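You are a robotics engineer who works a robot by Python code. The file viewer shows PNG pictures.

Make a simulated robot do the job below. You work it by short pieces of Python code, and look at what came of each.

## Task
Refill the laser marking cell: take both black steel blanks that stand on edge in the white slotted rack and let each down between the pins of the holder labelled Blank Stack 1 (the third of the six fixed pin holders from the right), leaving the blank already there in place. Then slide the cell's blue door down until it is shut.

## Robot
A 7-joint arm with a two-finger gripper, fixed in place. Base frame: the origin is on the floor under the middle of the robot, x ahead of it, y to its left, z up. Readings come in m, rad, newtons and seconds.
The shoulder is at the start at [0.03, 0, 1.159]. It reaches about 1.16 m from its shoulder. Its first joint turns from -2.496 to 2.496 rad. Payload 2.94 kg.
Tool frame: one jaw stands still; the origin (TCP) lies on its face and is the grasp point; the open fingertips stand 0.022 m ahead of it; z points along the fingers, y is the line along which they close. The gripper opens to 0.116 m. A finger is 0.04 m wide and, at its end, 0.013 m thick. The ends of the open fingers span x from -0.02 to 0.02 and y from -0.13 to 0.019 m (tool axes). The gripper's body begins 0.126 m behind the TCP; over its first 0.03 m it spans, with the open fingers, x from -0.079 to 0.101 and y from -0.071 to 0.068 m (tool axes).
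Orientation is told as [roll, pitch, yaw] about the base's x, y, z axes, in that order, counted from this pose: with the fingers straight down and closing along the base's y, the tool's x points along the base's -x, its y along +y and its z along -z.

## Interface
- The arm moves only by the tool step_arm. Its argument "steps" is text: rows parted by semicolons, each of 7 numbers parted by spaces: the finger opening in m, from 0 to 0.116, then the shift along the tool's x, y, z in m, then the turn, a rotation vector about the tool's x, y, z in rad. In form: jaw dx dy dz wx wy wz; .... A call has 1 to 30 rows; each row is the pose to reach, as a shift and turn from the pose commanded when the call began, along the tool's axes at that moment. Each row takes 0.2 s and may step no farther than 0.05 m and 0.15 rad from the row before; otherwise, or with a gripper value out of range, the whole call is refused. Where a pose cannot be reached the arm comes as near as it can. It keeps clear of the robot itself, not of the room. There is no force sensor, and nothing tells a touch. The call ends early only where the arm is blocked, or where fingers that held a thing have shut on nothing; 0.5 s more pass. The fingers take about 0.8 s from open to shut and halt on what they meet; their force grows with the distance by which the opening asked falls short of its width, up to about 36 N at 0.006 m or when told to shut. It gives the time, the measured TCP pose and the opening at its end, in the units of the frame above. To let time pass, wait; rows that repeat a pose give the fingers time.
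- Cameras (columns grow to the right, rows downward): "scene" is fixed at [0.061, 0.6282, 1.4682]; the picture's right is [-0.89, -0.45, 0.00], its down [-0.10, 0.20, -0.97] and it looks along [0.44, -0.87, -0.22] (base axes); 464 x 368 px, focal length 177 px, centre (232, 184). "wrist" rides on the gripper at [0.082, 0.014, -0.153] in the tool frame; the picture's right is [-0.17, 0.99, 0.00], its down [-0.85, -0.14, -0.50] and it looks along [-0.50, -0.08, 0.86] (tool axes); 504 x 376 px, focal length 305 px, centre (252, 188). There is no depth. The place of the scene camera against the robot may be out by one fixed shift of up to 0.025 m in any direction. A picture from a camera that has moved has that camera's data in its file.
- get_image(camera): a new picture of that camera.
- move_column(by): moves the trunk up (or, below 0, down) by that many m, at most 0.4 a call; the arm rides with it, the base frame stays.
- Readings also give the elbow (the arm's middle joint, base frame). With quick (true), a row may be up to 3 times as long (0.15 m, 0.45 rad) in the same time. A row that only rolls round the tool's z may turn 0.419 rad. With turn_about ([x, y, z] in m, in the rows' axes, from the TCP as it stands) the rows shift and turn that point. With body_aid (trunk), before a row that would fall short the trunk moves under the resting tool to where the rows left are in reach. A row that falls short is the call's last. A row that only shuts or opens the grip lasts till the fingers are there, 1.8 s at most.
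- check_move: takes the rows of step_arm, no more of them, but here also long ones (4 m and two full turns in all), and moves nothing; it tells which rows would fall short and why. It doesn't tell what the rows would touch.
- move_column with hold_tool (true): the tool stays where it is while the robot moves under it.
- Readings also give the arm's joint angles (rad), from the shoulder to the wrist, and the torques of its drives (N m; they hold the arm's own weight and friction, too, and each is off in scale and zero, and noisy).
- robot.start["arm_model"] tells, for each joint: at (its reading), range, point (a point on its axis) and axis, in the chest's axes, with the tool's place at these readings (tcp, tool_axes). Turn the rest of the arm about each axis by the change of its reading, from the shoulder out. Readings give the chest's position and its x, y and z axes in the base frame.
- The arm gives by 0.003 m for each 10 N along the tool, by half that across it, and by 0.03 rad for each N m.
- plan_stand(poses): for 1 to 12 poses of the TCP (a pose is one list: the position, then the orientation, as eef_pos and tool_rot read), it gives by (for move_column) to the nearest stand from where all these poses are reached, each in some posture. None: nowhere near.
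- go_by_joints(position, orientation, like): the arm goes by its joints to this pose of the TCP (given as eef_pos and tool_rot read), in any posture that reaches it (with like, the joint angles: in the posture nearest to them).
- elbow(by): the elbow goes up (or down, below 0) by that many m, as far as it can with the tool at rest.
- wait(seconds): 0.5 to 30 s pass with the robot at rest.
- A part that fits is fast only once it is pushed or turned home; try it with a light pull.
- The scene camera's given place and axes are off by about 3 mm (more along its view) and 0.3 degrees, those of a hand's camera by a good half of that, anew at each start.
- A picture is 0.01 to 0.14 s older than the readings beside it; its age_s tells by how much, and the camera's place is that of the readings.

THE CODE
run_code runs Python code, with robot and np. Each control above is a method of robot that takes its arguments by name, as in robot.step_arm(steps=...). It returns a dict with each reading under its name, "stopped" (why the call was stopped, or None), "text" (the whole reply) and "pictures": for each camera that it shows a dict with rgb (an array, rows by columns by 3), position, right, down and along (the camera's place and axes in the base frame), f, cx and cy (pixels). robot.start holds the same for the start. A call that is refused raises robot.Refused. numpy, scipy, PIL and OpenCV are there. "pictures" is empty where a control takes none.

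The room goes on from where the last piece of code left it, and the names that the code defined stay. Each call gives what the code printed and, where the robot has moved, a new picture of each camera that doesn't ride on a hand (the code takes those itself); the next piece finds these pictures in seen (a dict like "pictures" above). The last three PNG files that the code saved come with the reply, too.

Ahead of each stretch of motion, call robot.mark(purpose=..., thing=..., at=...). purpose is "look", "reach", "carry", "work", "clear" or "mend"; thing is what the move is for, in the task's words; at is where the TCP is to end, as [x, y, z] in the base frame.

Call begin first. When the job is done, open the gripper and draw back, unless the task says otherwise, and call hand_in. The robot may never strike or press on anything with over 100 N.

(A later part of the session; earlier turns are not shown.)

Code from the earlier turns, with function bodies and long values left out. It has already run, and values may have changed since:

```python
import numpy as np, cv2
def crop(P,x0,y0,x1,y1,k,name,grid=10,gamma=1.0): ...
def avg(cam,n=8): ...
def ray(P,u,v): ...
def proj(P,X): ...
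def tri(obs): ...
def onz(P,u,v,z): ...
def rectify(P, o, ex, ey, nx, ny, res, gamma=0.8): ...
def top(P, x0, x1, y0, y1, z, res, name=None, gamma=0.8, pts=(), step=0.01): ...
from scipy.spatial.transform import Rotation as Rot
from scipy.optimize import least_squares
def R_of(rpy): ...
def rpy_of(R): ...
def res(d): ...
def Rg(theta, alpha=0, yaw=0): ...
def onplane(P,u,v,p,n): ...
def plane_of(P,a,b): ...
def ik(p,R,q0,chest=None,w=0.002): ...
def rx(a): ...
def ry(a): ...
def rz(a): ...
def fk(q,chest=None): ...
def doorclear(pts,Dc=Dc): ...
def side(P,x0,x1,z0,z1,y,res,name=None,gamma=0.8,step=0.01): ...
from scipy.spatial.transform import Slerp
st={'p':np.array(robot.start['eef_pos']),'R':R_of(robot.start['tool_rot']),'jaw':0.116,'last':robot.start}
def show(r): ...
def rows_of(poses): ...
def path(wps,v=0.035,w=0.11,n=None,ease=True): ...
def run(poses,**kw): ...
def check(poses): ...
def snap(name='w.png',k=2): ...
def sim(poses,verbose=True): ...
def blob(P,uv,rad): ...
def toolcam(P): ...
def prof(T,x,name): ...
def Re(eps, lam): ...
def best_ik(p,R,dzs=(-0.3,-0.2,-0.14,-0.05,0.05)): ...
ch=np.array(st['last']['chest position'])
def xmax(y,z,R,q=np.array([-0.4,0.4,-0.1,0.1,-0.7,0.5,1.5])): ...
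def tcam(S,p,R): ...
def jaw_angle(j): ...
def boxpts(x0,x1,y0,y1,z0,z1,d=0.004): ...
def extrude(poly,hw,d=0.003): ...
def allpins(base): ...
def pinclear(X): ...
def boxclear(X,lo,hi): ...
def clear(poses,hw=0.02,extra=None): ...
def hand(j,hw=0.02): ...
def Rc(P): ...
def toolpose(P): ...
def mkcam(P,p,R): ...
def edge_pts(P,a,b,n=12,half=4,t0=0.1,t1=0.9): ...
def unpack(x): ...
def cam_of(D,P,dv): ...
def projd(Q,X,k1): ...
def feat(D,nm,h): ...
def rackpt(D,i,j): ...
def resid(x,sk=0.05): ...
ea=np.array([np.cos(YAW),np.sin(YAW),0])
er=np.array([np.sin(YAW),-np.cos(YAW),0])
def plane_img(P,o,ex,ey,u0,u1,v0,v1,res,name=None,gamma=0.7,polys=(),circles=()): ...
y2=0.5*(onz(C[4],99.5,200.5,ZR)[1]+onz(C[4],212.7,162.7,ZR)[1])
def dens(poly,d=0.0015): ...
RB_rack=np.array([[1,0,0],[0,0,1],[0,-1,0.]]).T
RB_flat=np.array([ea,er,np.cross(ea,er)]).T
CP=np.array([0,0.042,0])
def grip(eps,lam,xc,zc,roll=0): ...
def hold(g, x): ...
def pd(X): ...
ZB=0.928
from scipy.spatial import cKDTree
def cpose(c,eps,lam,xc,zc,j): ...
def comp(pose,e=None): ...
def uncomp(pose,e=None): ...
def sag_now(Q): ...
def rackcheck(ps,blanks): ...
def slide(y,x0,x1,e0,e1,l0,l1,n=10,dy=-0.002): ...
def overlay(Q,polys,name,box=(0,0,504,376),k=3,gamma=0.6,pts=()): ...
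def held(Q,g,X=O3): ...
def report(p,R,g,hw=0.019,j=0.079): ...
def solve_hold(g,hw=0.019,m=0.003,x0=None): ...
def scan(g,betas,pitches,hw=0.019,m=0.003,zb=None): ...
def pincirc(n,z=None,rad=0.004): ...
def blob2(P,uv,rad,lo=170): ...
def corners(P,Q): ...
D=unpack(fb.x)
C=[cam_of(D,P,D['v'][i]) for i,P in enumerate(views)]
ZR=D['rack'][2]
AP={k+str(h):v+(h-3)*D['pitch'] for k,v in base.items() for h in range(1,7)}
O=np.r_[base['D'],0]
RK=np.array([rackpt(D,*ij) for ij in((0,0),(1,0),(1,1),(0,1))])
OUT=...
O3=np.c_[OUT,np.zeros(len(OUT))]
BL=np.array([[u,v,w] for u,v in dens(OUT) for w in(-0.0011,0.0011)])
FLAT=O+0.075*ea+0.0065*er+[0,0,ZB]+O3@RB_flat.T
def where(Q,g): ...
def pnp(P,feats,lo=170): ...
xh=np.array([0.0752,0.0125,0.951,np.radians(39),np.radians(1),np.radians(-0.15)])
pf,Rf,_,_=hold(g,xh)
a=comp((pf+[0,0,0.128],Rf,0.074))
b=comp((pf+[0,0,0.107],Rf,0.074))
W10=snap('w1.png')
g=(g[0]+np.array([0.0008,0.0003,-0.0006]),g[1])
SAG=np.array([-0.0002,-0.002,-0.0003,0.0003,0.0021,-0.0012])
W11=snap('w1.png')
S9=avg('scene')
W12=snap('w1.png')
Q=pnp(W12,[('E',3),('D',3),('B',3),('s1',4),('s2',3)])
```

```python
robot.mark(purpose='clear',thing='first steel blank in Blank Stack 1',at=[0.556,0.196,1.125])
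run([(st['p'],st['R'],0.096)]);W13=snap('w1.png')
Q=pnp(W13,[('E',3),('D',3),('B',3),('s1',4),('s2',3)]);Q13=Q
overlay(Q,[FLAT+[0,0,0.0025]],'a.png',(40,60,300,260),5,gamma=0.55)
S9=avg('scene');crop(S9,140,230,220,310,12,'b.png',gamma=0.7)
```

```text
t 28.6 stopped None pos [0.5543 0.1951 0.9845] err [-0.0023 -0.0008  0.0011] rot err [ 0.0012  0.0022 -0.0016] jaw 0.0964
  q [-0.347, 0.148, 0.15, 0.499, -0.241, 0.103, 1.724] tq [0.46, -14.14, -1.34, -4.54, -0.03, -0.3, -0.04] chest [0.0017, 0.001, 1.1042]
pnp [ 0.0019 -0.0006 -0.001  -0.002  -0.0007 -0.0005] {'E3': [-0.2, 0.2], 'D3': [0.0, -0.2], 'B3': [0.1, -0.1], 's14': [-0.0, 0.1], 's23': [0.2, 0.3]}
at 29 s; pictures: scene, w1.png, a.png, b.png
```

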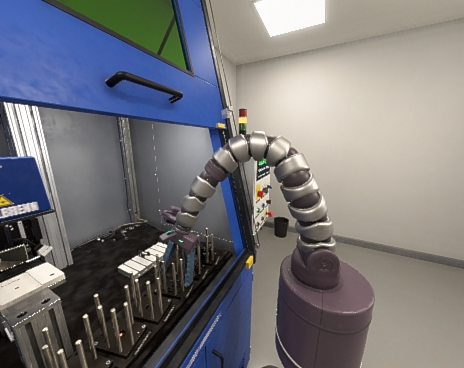

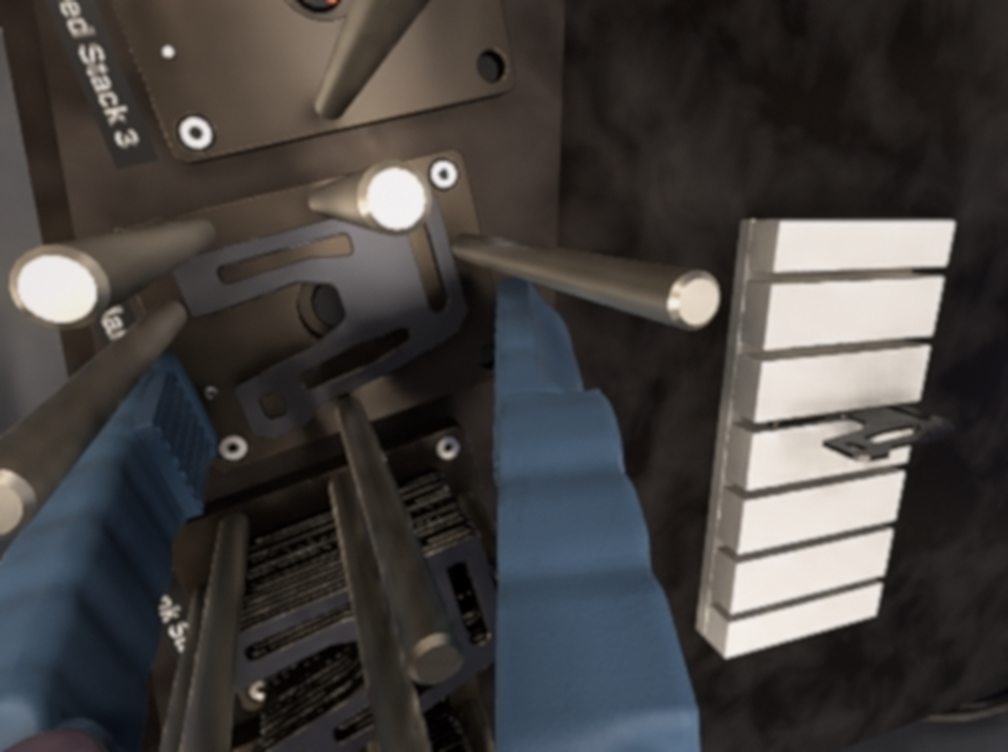

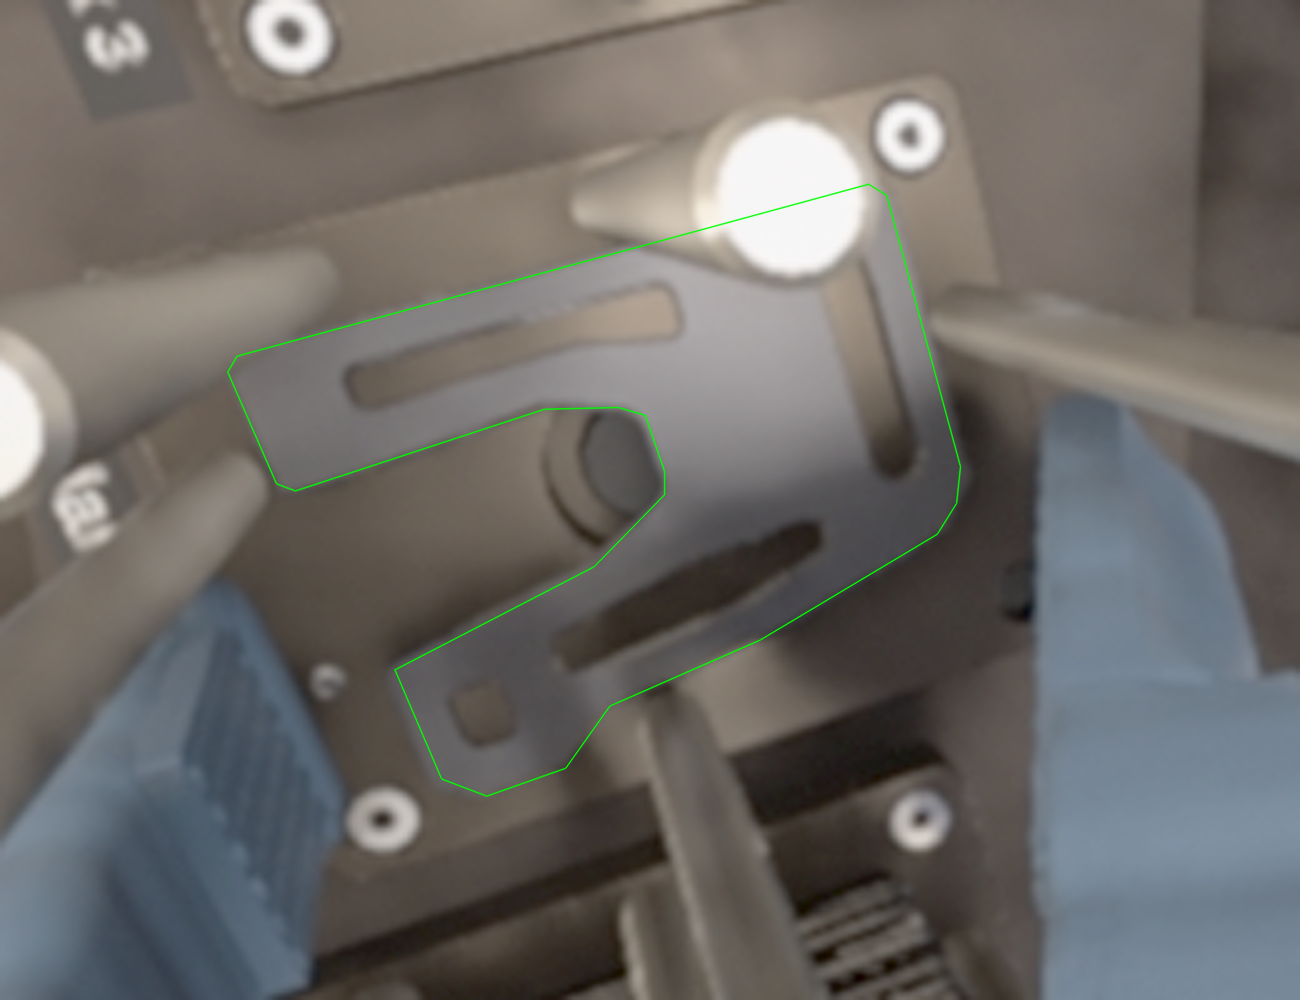

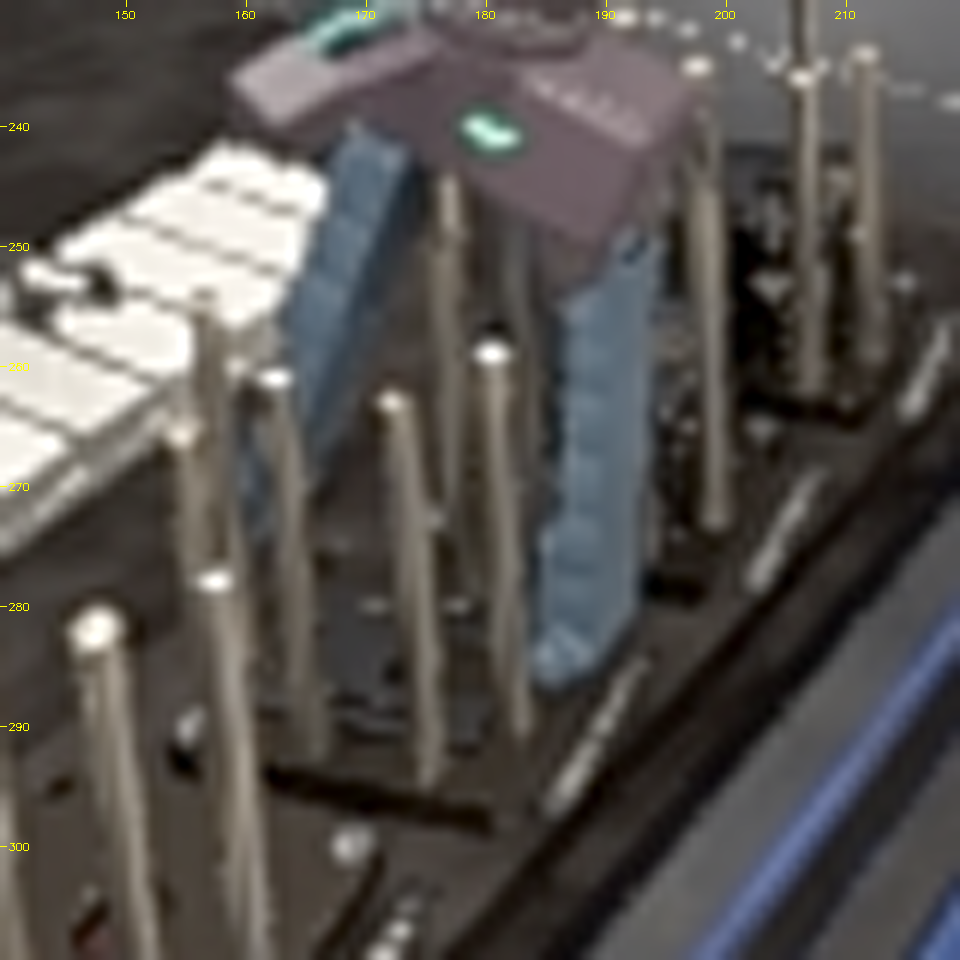

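```python
PR=0.0046;Rf1=Rf
for e_,l_ in ((49,15),(44,16.5)):
    print(e_,l_,xmax(y2,0.96,Re(e_,l_)));scan(grip(e_,l_,0.009,0.010),(e_-10,e_-7),(0,),hw=0.017,zb=0.929)
y2=0.5*(onz(C[4],99.5,200.5,ZR)[1]+onz(C[4],212.7,162.7,ZR)[1]);y1n=0.5*(onz(C[4],63.5,141.5,ZR)[1]+onz(C[4],207.7,105.3,ZR)[1]);print(y1n,y2,ZR)
overlay(Q13,[np.array([0.8015,y2,0.9072])+O3@RB_rack.T,RK],'a.png',(330,90,504,340),4)
```

```text
49 15 0.758
39 0 [0.0753 0.0115 0.939 ] yaw -1.8 gaps [0.005  0.0024] drop 0.0092 blank 2.1 body 8.4 {'B3': 2.9, 'C3': 3.0}
42 0 [0.0754 0.0124 0.9363] yaw -2.2 gaps [0.0059 0.0026] drop 0.0064 blank 2.1 body 9.8 {'B3': 3.0, 'C3': 3.0}
44 16.5 0.756
34 0 [0.0755 0.0111 0.9442] yaw -2.6 gaps [0.0046 0.0008] drop 0.0143 blank 2.1 body 9.1 {'B3': 4.8, 'C3': 2.9}
37 0 [0.0753 0.0102 0.9413] yaw -1.9 gaps [0.0037 0.0008] drop 0.0115 blank 2.1 body 9.9 {'B3': 3.0, 'C3': 3.3}
0.20864460034616855 0.13606117972985782 0.924766734230153
at 29 s; pictures: a.png
```

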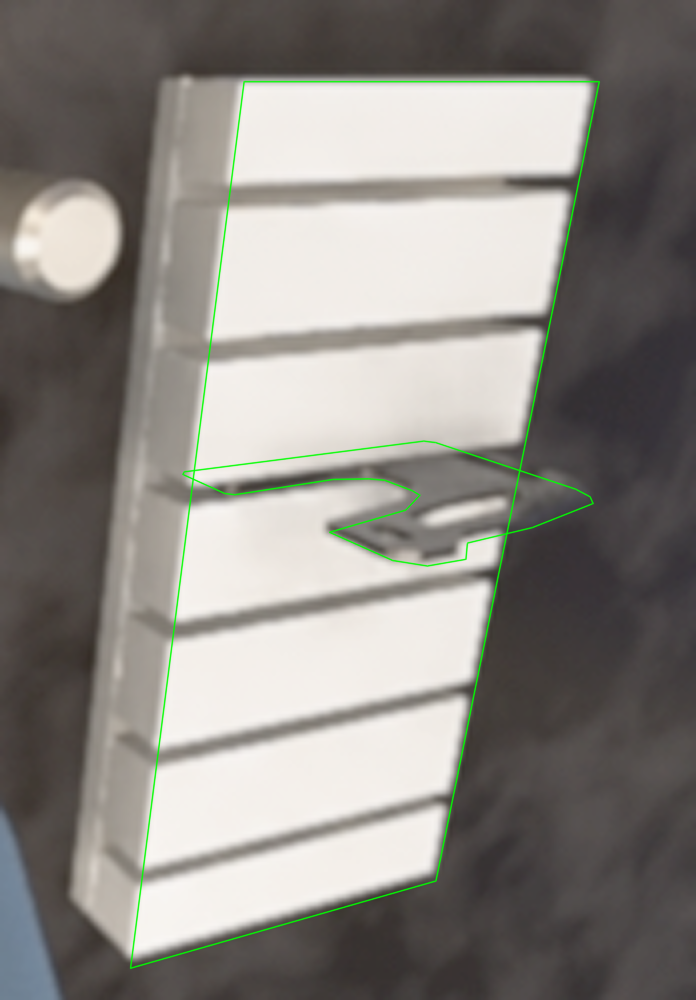

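```python
ps=path([(st['p']+[0,-0.0005,0.147],st['R'],0.096)],v=0.028);o=sim(ps);clear([uncomp(p) for p in ps],hw=0.017)
run(ps)
SAG=np.array([-0.003,0,0.001,-0.001,0.002,0.001])
B2=np.array([0.801,y2,0.9075])+BL@RB_rack.T
sl=Slerp([0,1],Rot.from_matrix([st['R'],Re(70,20)]))
ps=path([([0.66,0.17,1.135],sl(0.45).as_matrix(),0.104),([0.745,0.155,1.11],sl(0.8).as_matrix(),0.112),comp(cpose([0.809,y2+0.008,0.99],70,20.5,0.004,0.018,0.116))],v=0.036)
o=sim(ps);clear([uncomp(p) for p in ps]);rackcheck(ps[-5:],[B2]);r=robot.check_move(steps=rows_of(ps));print(r['text'])
mind=min(pinclear(p+hand(j)['moving']@R.T)[0] for p,R,j in ps);minb=min(cKDTree(B2).query(p+np.vstack(list(hand(j).values()))@R.T)[0].min() for p,R,j in ps)
if o[:,0].min()>0.08 and mind>0.01 and minb>0.012 and 'every row' in r['text']:
    robot.mark(purpose='reach',thing='second steel blank in the white rack',at=[0.802,0.138,0.968])
    run(ps);W14=snap('w1.png');Q=cam_of(D,W14,np.zeros(6));print(sag_now(Q))
    overlay(Q,[np.array([0.801,y2,0.9075])+O3@RB_rack.T,RK],'a.png',(0,0,330,376),3)
```

```text
door clearance arm axis 0.118 box 0.181 ik err 0.0 q [-0.3976  0.0891  0.1498  0.4236 -0.1818  0.2594  1.7069]
{'fixed-pin': (0.0043, 'B3', 0), 'moving-pin': (0.0059, 'C3', 0), 'body-pin': (0.0154, 'C2', 0)}
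t 30.7 stopped None pos [0.5559 0.1934 1.1325] err [-0.0007 -0.002   0.0021] rot err [ 0.0012  0.0022 -0.0016] jaw 0.0964
  q [-0.417, 0.082, 0.173, 0.424, -0.248, 0.265, 1.747] tq [0.75, -12.61, -2.68, -5.91, 0.22, -0.3, 0.06] chest [0.0015, 0.0009, 1.1039]
door clearance arm axis 0.071 box 0.18 ik err 0.0 q [-0.3809  0.4587  0.0024  0.0094 -0.4428  0.5004  1.8649]
{'moving-pin': (0.0256, 'C3', 0), 'moving-rack': (0.0394, 11)}
0 fixed rack 148.7 table 173.5 blank [109.6] | moving rack 143.0 table 151.3 blank [115.9] | cam rack 278.6 table 298.8 blank [258.9]
1 fixed rack 125.5 table 150.3 blank [92.0] | moving rack 114.7 table 128.1 blank [87.3] | cam rack 251.9 table 271.3 blank [234.8]
2 fixed rack 96.1 table 120.8 blank [66.9] | moving rack 81.9 table 98.6 blank [56.6] | cam rack 220.0 table 238.4 blank [206.3]
3 fixed rack 68.9 table 93.7 blank [43.5] | moving rack 53.7 table 71.4 blank [34.1] | cam rack 192.1 table 209.4 blank [181.5]
4 fixed rack 56.2 table 81.0 blank [33.4] | moving rack 41.0 table 58.7 blank [27.8] | cam rack 179.5 table 196.3 blank [170.4]
every row is in reach
at 31 s; pictures: scene
```

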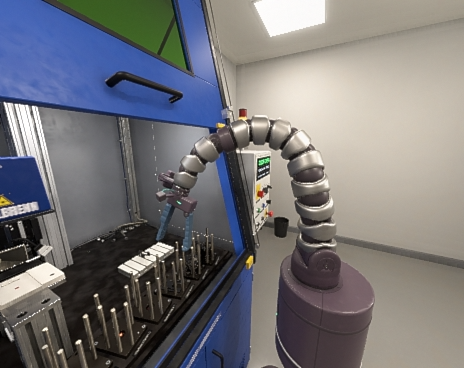

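```python
ps=path([([0.65,0.172,1.124],ry(-0.04)@sl(0.45).as_matrix(),0.10),([0.735,0.155,1.095],ry(-0.06)@sl(0.8).as_matrix(),0.108),comp(cpose([0.809,y2+0.008,0.99],70,20.5,0.004,0.018,0.116))],v=0.036)
o=sim(ps);clear([uncomp(p) for p in ps]);r=robot.check_move(steps=rows_of(ps));print(r['text'])
mind=min(pinclear(p+hand(j)['moving']@R.T)[0] for p,R,j in ps);minb=min(cKDTree(B2).query(p+np.vstack(list(hand(j).values()))@R.T)[0].min() for p,R,j in ps);print(mind,minb,o[:,0])
if o[:,0].min()>0.08 and mind>0.01 and minb>0.012 and 'every row' in r['text']:
    robot.mark(purpose='reach',thing='second steel blank in the white rack',at=[0.802,0.138,0.968])
    run(ps);W14=snap('w1.png');Q=cam_of(D,W14,np.zeros(6));print(sag_now(Q))
    overlay(Q,[np.array([0.801,y2,0.9075])+O3@RB_rack.T,RK],'a.png',(0,0,330,376),3)
```

```text
door clearance arm axis 0.086 box 0.181 ik err 0.0 q [-0.3726  0.4584 -0.0032  0.0099 -0.4413  0.5005  1.8679]
{'moving-pin': (0.0131, 'B2', 4), 'moving-rack': (0.0394, 11)}
every row is in reach
0.013917644270799848 0.024599035498527606 [0.1128 0.1018 0.0911 0.0855 0.0885 0.1028 0.116  0.1361 0.1645 0.1998 0.2325 0.2483]
t 34.1 stopped None pos [0.8053 0.146  1.0076] err [-0.0004 -0.0001  0.0014] rot err [-0.0019  0.0009 -0.0018] jaw 0.1148
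  q [-0.258, 0.443, -0.08, 0.03, -0.414, 0.496, 1.918] tq [0.53, -20.81, -0.02, -6.42, -1.32, 0.01, -0.05] chest [0.0022, 0.0008, 1.1036]
[-0.0013 -0.0004  0.0008 -0.0014  0.0009 -0.0002]
at 34 s; pictures: scene, w1.png, a.png
```

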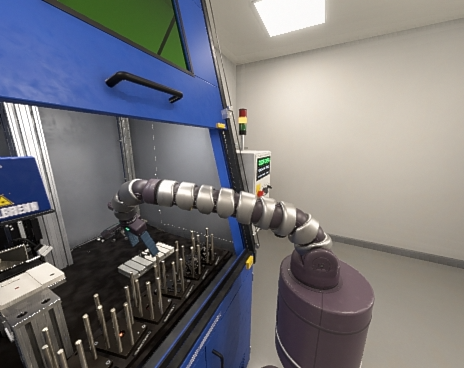

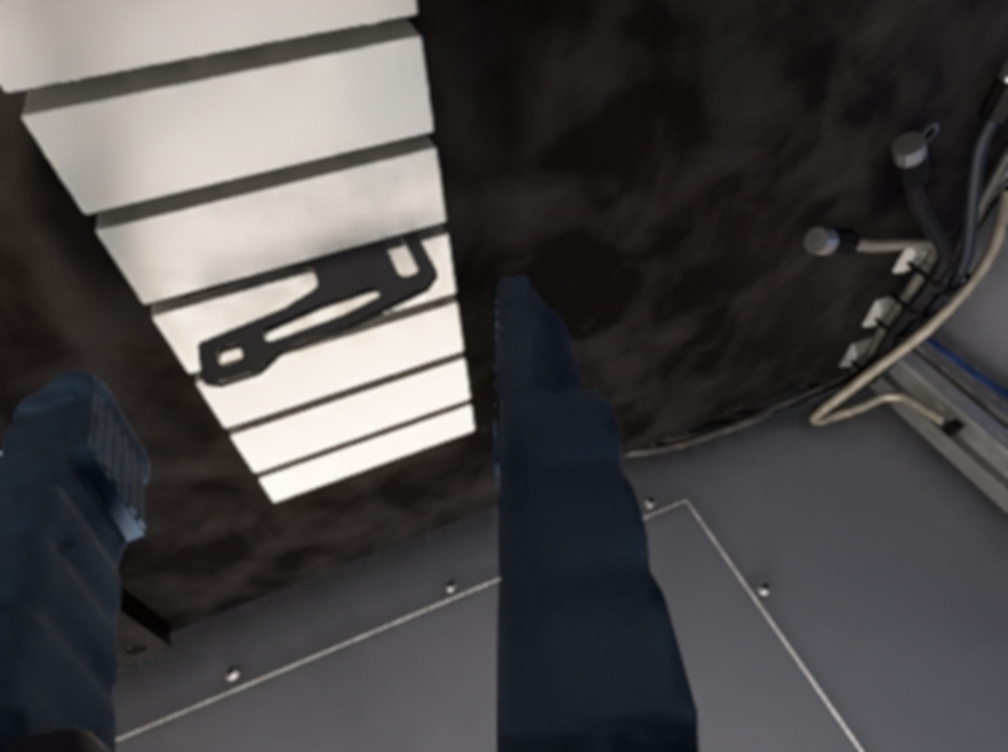

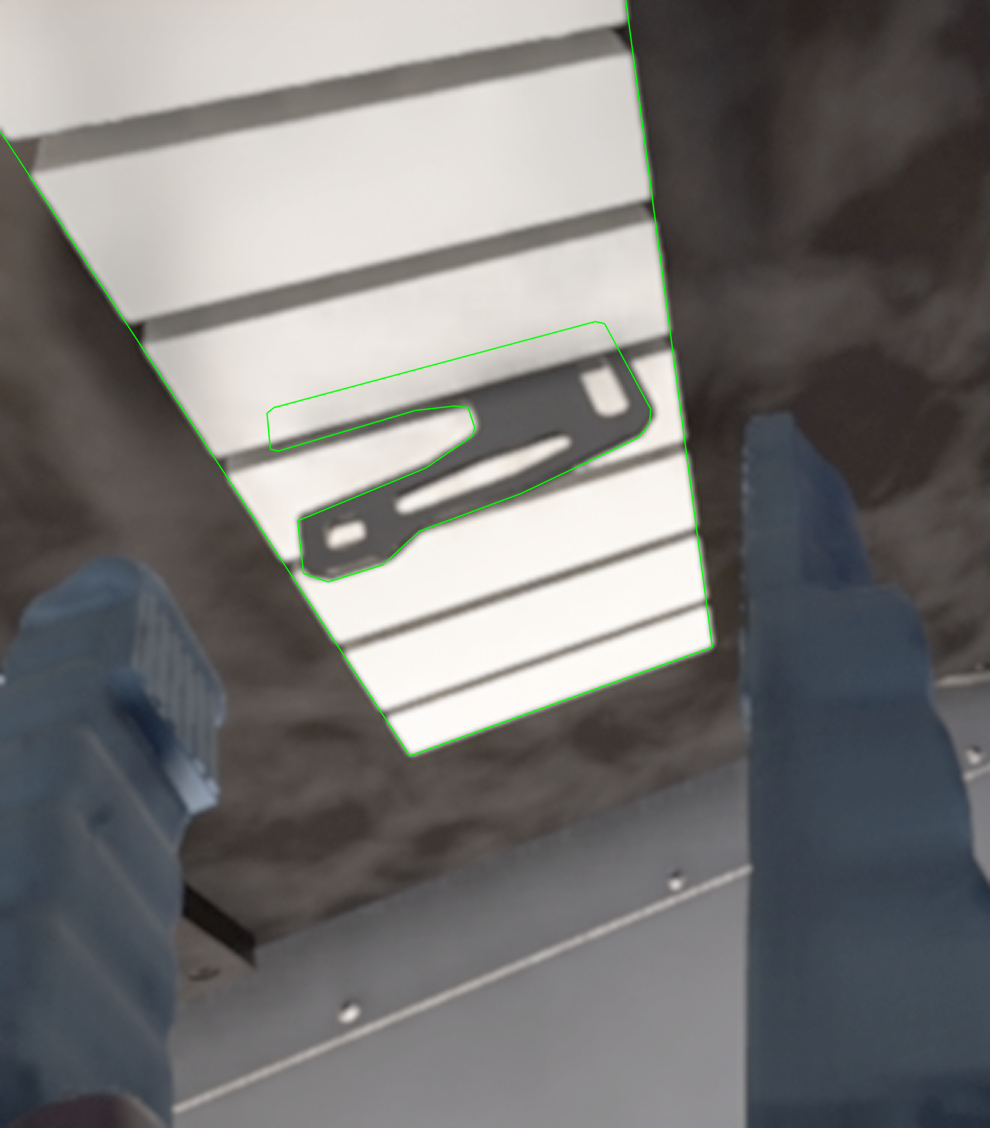

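```python
SAG=np.array([-0.002,-0.0003,0.0009,-0.0015,0.0015,0.0])
ps=path([comp(cpose([0.8075,y2,0.950],70,20.5,0.004,0.018,0.116))],v=0.02)
ps2=slide(y2,0.8075,0.746,70,48,20.5,16)
rackcheck(ps,[B2]);rackcheck(ps2[-2:],[]);clear(ps+ps2);r=robot.check_move(steps=rows_of(ps+ps2));print(r['text'])
q=np.array(st['last']['joint angles'])
for p,R,j in ps+ps2: q,e=ik(p,R,q,ch)
print(fk(q,ch)[2][8:],e)
if 'every row' in r['text']:
    run(ps)
    robot.mark(purpose='work',thing='second steel blank, drawn along its slot into the grip',at=[round(float(v),3) for v in ps2[-1][0]])
    run(ps2);W15=snap('w1.png');Q=cam_of(D,W15,np.zeros(6));print(sag_now(Q))
    overlay(Q,[np.array([0.746,y2,0.9075])+O3@RB_rack.T,RK],'a.png',(30,60,330,300),4,gamma=0.5)
    for X in ([0.745,y2-0.001,0.9495],[0.6635,y2-0.001,0.951],[0.6635,y2-0.001,0.9675]): print(Q['R'].T@(np.array(X)-Q['tcp']))
```

```text
0 fixed rack 51.9 table 76.7 blank [29.9] | moving rack 36.8 table 54.3 blank [26.2] | cam rack 175.0 table 191.9 blank [166.1]
1 fixed rack 42.2 table 67.0 blank [21.8] | moving rack 28.5 table 44.7 blank [25.0] | cam rack 165.2 table 182.3 blank [156.8]
2 fixed rack 30.1 table 54.9 blank [12.7] | moving rack 18.7 table 32.6 blank [23.3] | cam rack 153.0 table 170.2 blank [145.2]
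3 fixed rack 20.5 table 45.2 blank [8.3] | moving rack 13.8 table 22.9 blank [22.1] | cam rack 143.3 table 160.6 blank [136.1]
4 fixed rack 16.2 table 41.0 blank [6.6] | moving rack 13.1 table 18.7 blank [21.5] | cam rack 139.0 table 156.3 blank [132.1]
0 fixed rack 8.6 table 33.3 blank [] | moving rack 44.9 table 18.3 blank [] | cam rack 100.2 table 98.9 blank []
1 fixed rack 8.0 table 32.7 blank [] | moving rack 46.0 table 18.1 blank [] | cam rack 97.5 table 94.9 blank []
{'fixed-rack': (0.0071, 14), 'moving-rack': (0.0074, 4)}
every row is in reach
[[0.459  0.2415 1.2296]
 [0.5154 0.2794 1.2262]
 [0.5651 0.3128 1.2232]
 [0.6257 0.3237 1.1945]
 [0.6725 0.3045 1.1489]
 [0.6891 0.2659 1.1061]
 [0.7452 0.1356 0.9609]] 1.9553081906393998e-06
t 35.6 stopped None pos [0.8004 0.1379 0.9687] err [-0.0028 -0.0005  0.0024] rot err [-0.0024  0.0004 -0.0028] jaw 0.1148
  q [-0.255, 0.433, -0.077, 0.079, -0.421, 0.443, 1.976] tq [0.21, -20.68, 0.31, -6.42, -1.29, -0.09, -0.06] chest [0.0022, 0.0008, 1.1036]
t 38.2 stopped None pos [0.7437 0.135  0.9626] err [-0.0015 -0.0006  0.0017] rot err [ 0.0015  0.0024 -0.003 ] jaw 0.089
  q [-0.286, 0.476, -0.173, 0.049, -0.709, 0.559, 2.073] tq [-0.08, -20.43, -0.26, -6.01, -2.22, 0.45, 0.01] chest [0.0022, 0.0012, 1.1036]
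[-0.0021 -0.0001  0.0014  0.0006  0.0017 -0.0017]
[ 0.0082 -0.0009  0.01  ]
[ 0.0071 -0.079  -0.0135]
[-0.0039 -0.0756 -0.0253]
at 38 s; pictures: scene, w1.png, a.png
```

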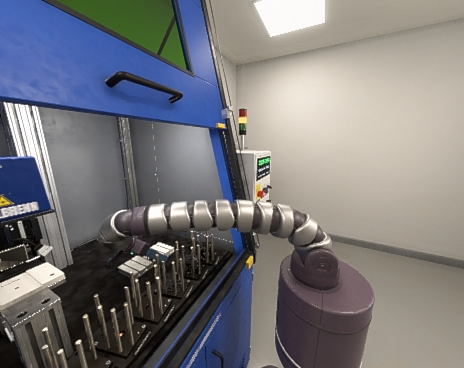

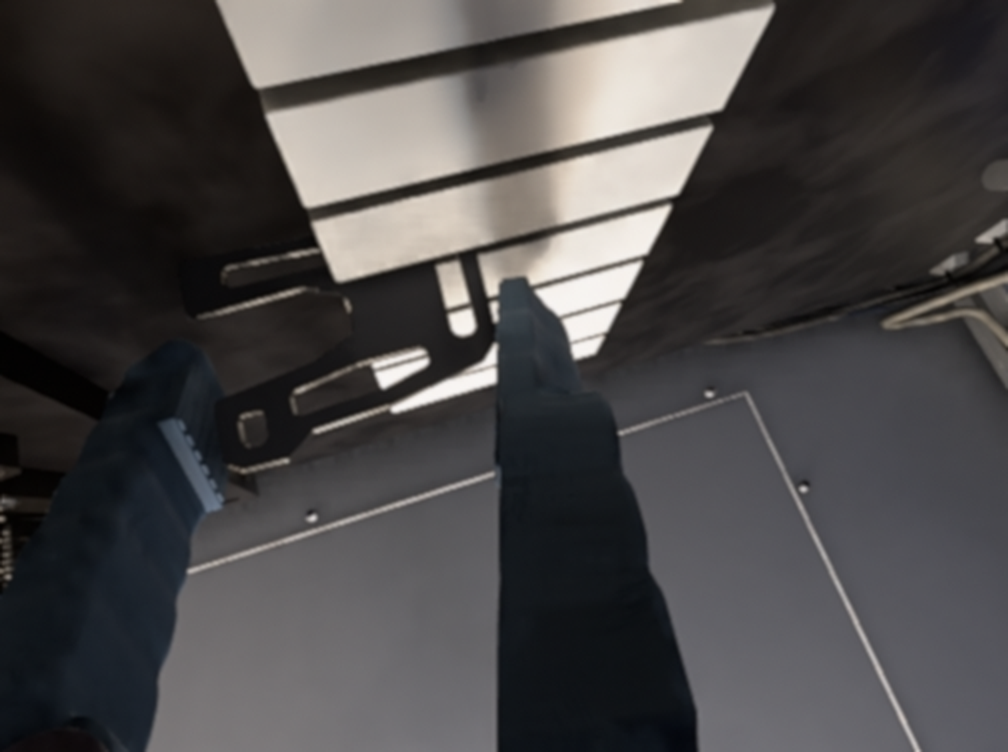

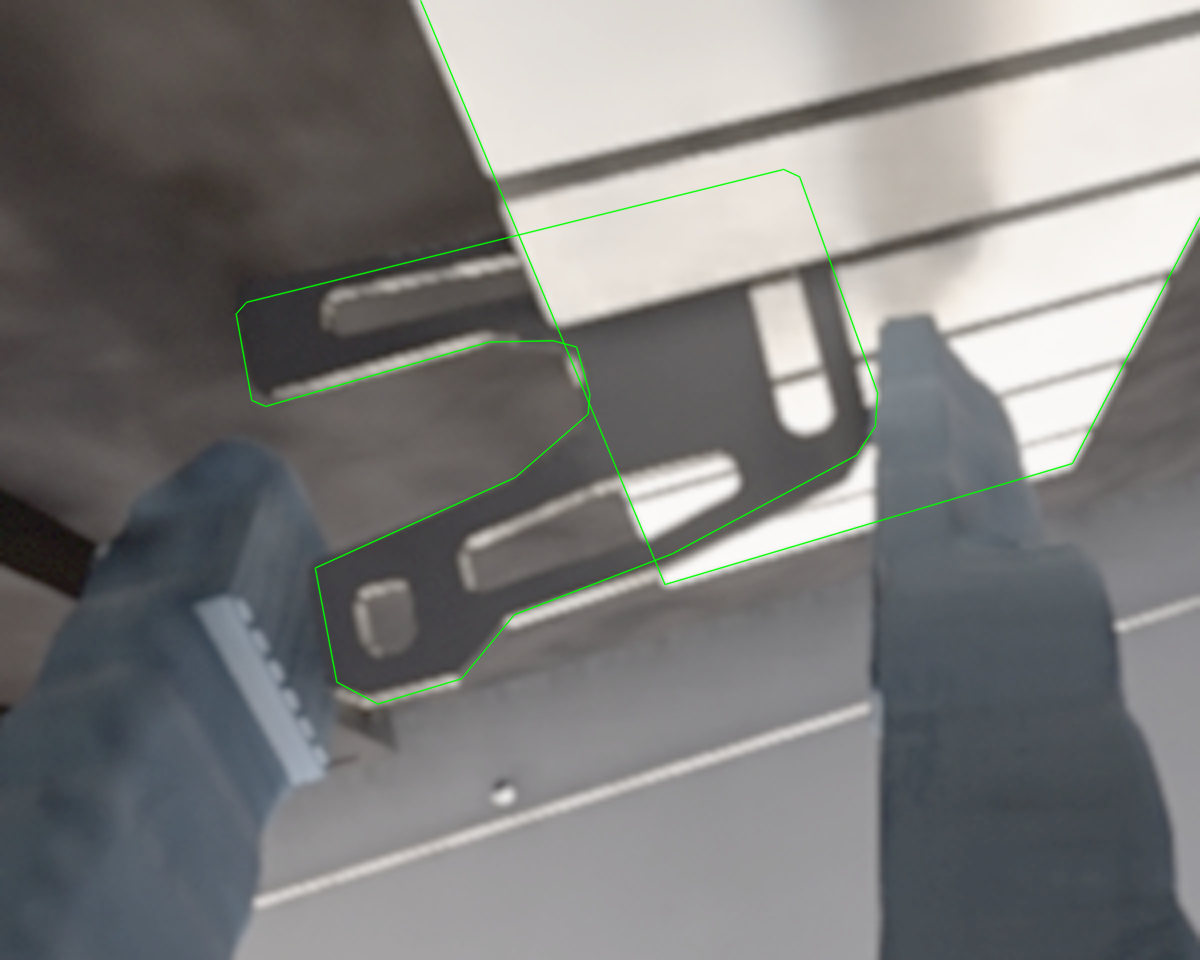

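```python
robot.mark(purpose='reach',thing='second steel blank',at=[round(float(v),3) for v in st['p']])
r=run([(st['p'],st['R'],j) for j in (0.083,0.078,0.074)]);W16=snap('w1.png');Q16=cam_of(D,W16,np.zeros(6))
g1=g
g=(Q16['R'].T@(np.array([0.746,y2,0.9075])-Q16['tcp']),Q16['R'].T@RB_rack)
if 0.079<r['gripper_width']<0.085:
    robot.mark(purpose='carry',thing='second steel blank, to Blank Stack 1',at=[0.556,0.195,0.975])
    run(path([(st['p']+[-0.012,0,0.035],st['R'],0.074)],v=0.016));W17=snap('w2.png');Q=cam_of(D,W17,np.zeros(6))
    overlay(Q,[held(Q,g),RK],'a.png',(30,60,330,300),4,gamma=0.5)
```

```text
t 40.0 stopped None pos [0.7422 0.1346 0.9631] err [-0.003  -0.001   0.0022] rot err [ 0.0005  0.0039 -0.0014] jaw 0.0819
  q [-0.284, 0.476, -0.173, 0.051, -0.707, 0.559, 2.073] tq [0.8, -17.46, 0.78, -3.75, -2.03, -0.56, 0.03] chest [0.0018, 0.0012, 1.1036]
t 41.4 stopped None pos [0.7298 0.1346 0.9985] err [-0.0034 -0.001   0.0026] rot err [-0.0005 -0.0013 -0.0007] jaw 0.0819
  q [-0.286, 0.436, -0.18, 0.082, -0.665, 0.553, 2.089] tq [0.19, -21.56, 0.54, -5.67, -2.57, 0.44, -0.01] chest [0.0021, 0.0011, 1.1036]
at 41 s; pictures: scene, w1.png, w2.png, a.png
```

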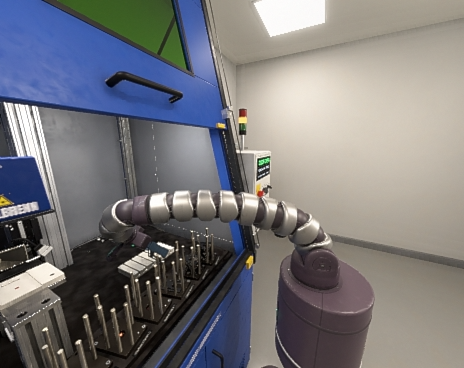

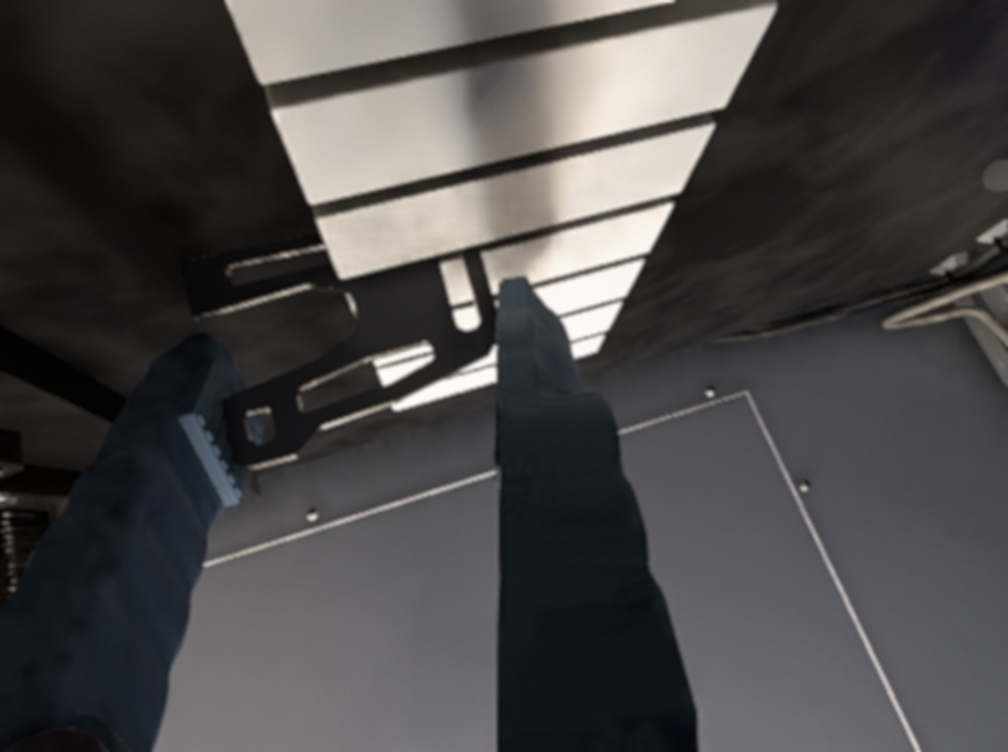

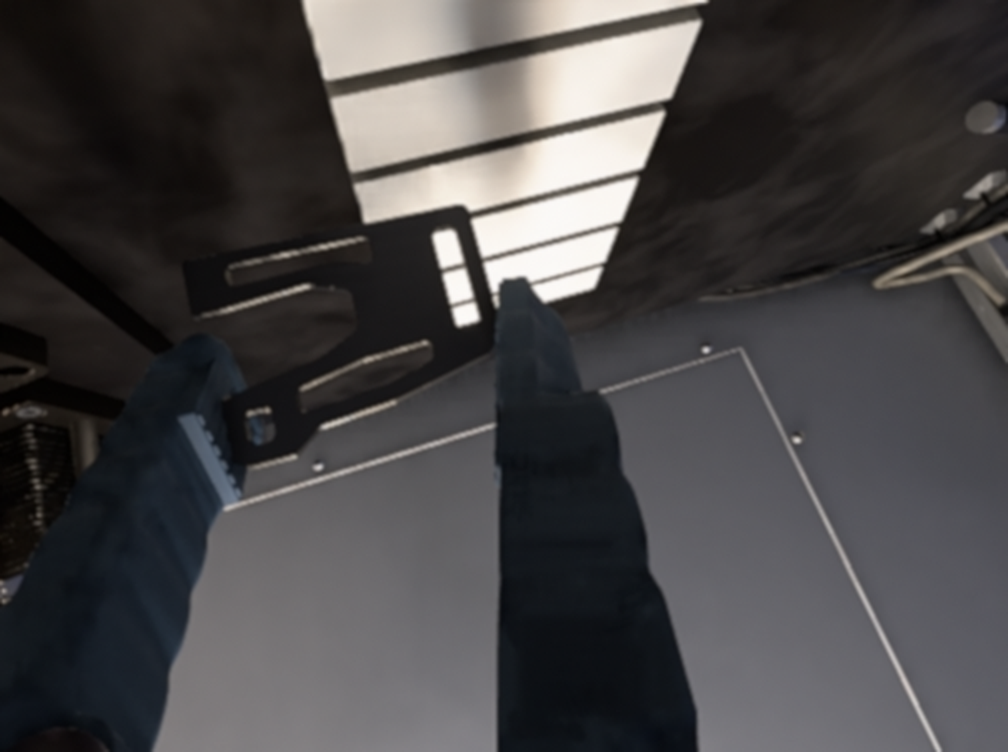

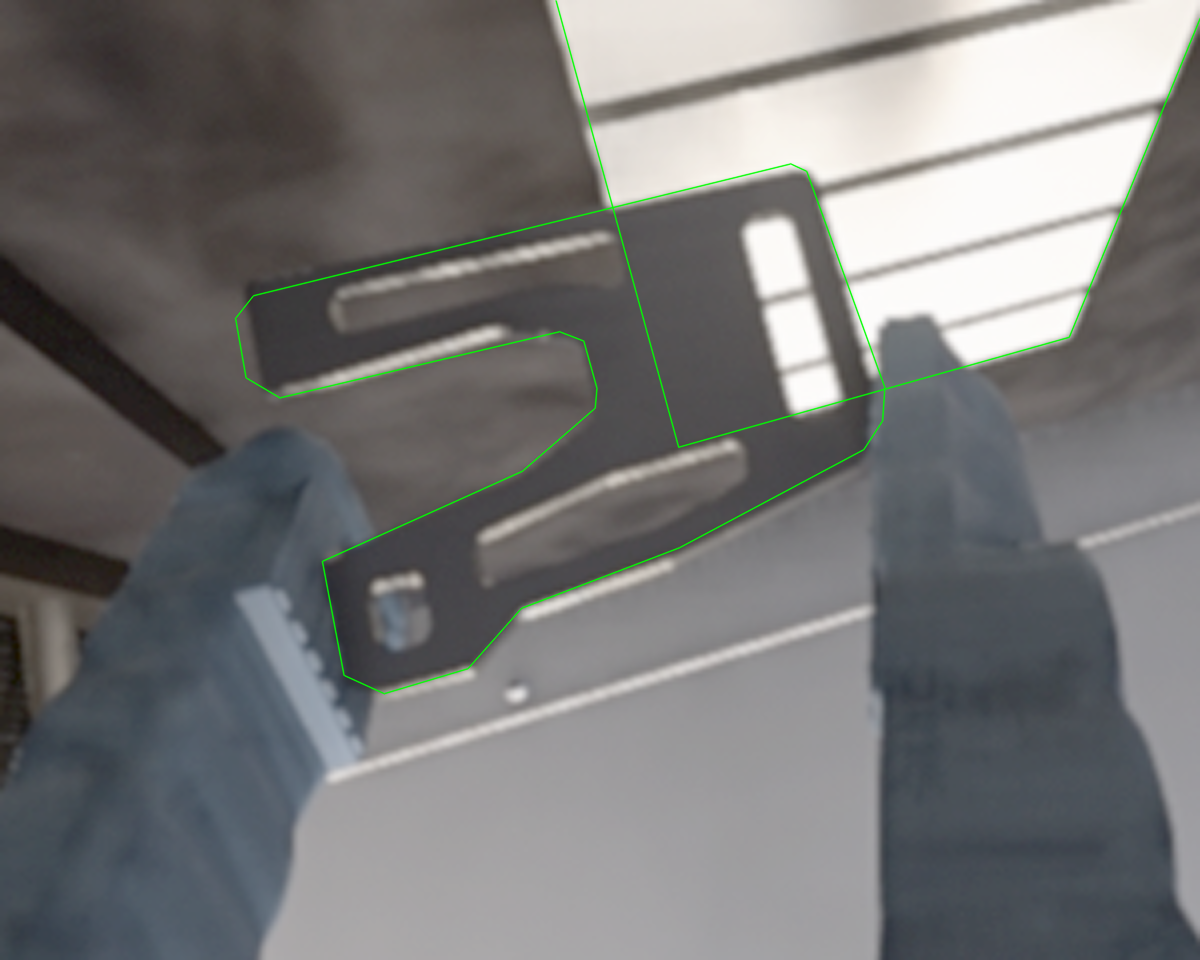

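```python
def held(Q,g,X=None): X=O3 if X is None else X;return Q['tcp']+(g[0]+X@g[1].T)@Q['R'].T
def gmod(g,d):
    c=np.array([-0.04,0.03,0]);Rn=g[1]@Rot.from_rotvec(d[3:]).as_matrix();return g[0]+g[1]@(c+d[:3])-Rn@c,Rn
g=gmod(g,np.array([0.0003,0.0001,0,0,0,np.radians(1.4)]));print(g[0]+g[1]@CP)
sc=scan(g,(39,41),(0,),hw=0.018,zb=0.9295)
xh=sc[(39,0)].copy();xh[0]=0.0752;pf,Rf,_,_=hold(g,xh);print(pf);report(pf,Rf,g,hw=0.018)
SAG=np.array([-0.0004,-0.002,0,0.0003,0.001,-0.0018])
sl=Slerp([0,1],Rot.from_matrix([st['R'],Rf]))
ps=path([([0.705,0.15,1.085],sl(0.33).as_matrix(),0.074),([0.655,0.168,1.124],sl(0.6).as_matrix(),0.074),comp((pf+[0,0,0.137],Rf,0.074))],v=0.03,w=0.09)
o=sim(ps);print(o[:,0]);clear([uncomp(p) for p in ps],extra=g[0]+BL@g[1].T)
mind=min(pinclear(p+np.r_[hand(j)['moving'],g[0]+BL@g[1].T]@R.T)[0] for p,R,j in ps)
if o[:,0].min()>0.078 and mind>0.008:
    run(ps);W18=snap('w1.png');Q=pnp(W18,[('A',4),('E',3),('D',3),('s1',4),('s2',3)]);where(Q,g);print(sag_now(Q))
    overlay(Q,[held(Q,g),FLAT+[0,0,0.0025]]+[pincirc(n) for n in AP if n[1] in '234'],'a.png',(0,0,340,300),4,gamma=0.6)
```

```text
[0.0088 0.0016 0.0091]
39 0 [0.0754 0.0127 0.9406] yaw -2.6 gaps [0.0062 0.0023] drop 0.0102 blank 2.1 body 9.9 {'B3': 2.9, 'C3': 3.0}
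41 0 [0.0755 0.0132 0.9386] yaw -3.0 gaps [0.0067 0.0023] drop 0.0083 blank 2.1 body 10.6 {'B3': 2.9, 'C3': 3.0}
[0.5553 0.1945 0.9739]
   fixed low z 0.9501 {'B3': 2.9}
   moving low z 0.9315 {'C3': 3.0, 'D2': 8.6}
   body low z 1.0704 {'D2': 9.9}
   cam low z 1.1131 {}
   box low z 1.1047 {}
   blank low z 0.9397 {'A3': 10.6, 'B3': 2.3, 'C3': 1.8, 'D3': 4.0, 'E3': 5.5}
door clearance arm axis 0.071 box 0.193 ik err 0.0 q [-0.257   0.1259 -0.0122  0.3891  0.206   0.3154  1.5274]
[0.2569 0.2287 0.1945 0.1645 0.1392 0.1169 0.0941 0.0782 0.0719 0.0707 0.075  0.0843 0.0949 0.1004]
{'fixed-pin': (0.0317, 'B3', 13), 'moving-pin': (0.0142, 'C3', 13), 'blank-pin': (0.0163, 'D3', 13), 'blank-rack': (0.0258, 0)}
at 41 s; pictures: none, as the robot has not moved
```

```python
xh[5]=np.radians(-2.0);pf,Rf,_,_=hold(g,xh);sl=Slerp([0,1],Rot.from_matrix([st['R'],Rf]))
best=None
for z,le,fr in ((1.118,0.06,0.6),(1.122,0.1,0.6),(1.115,0.06,0.5),(1.12,0.12,0.5),(1.112,0.08,0.62)):
    ps=path([([0.705,0.15,1.08],ry(-le/2)@sl(fr*0.5).as_matrix(),0.074),([0.655,0.168,z],ry(-le)@sl(fr).as_matrix(),0.074),comp((pf+[0,0,0.137],Rf,0.074))],v=0.03,w=0.09)
    o=sim(ps,False);mind=min(pinclear(p+np.r_[hand(0.08)['moving'],g[0]+BL@g[1].T]@R.T)[0] for p,R,j in ps);print(z,le,fr,o[:,0].min(),mind)
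    s_=min(o[:,0].min()-0.07,mind)
    if best is None or s_>best[0]: best=(s_,ps)
if best[0]>0.008:
    run(best[1]);W18=snap('w1.png');Q=pnp(W18,[('A',4),('E',3),('D',3),('s1',4),('s2',3)]);where(Q,g);print(sag_now(Q))
    overlay(Q,[held(Q,g),FLAT+[0,0,0.0025]]+[pincirc(n) for n in AP if n[1] in '234'],'a.png',(0,0,340,300),4,gamma=0.6)
```

```text
1.118 0.06 0.6 0.08204197797156726 0.013080082090341118
1.122 0.1 0.6 0.08551662809661024 0.013080082090341123
1.115 0.06 0.5 0.08806579013655848 0.010743391514713577
1.12 0.12 0.5 0.09623329216049266 0.010986687457093115
1.112 0.08 0.62 0.08821284144893186 0.0071907615131431004
t 44.8 stopped None pos [0.5554 0.1956 1.1141] err [-0.0008 -0.0009  0.0032] rot err [-0.0005  0.0036 -0.0022] jaw 0.0819
  q [-0.469, 0.115, 0.192, 0.384, -0.262, 0.323, 1.754] tq [0.14, -14.84, -3.35, -6.69, 0.22, -0.5, 0.04] chest [0.0018, -0.0003, 1.1036]
pnp [ 0.0005 -0.0008 -0.0007 -0.0007 -0.0008 -0.0003] {'A4': [-0.0, 0.2], 'E3': [-0.2, -0.0], 'D3': [0.1, -0.3], 's14': [0.1, 0.1], 's23': [0.2, 0.2]}
blank corners a,r,z [[0.0745, 0.0117, 1.0788], [-0.0112, 0.0087, 1.0789], [0.0733, 0.0443, 1.1053]]
[-0.0013 -0.0012  0.0012 -0.0008  0.0021 -0.0025]
at 45 s; pictures: scene, w1.png, a.png
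```

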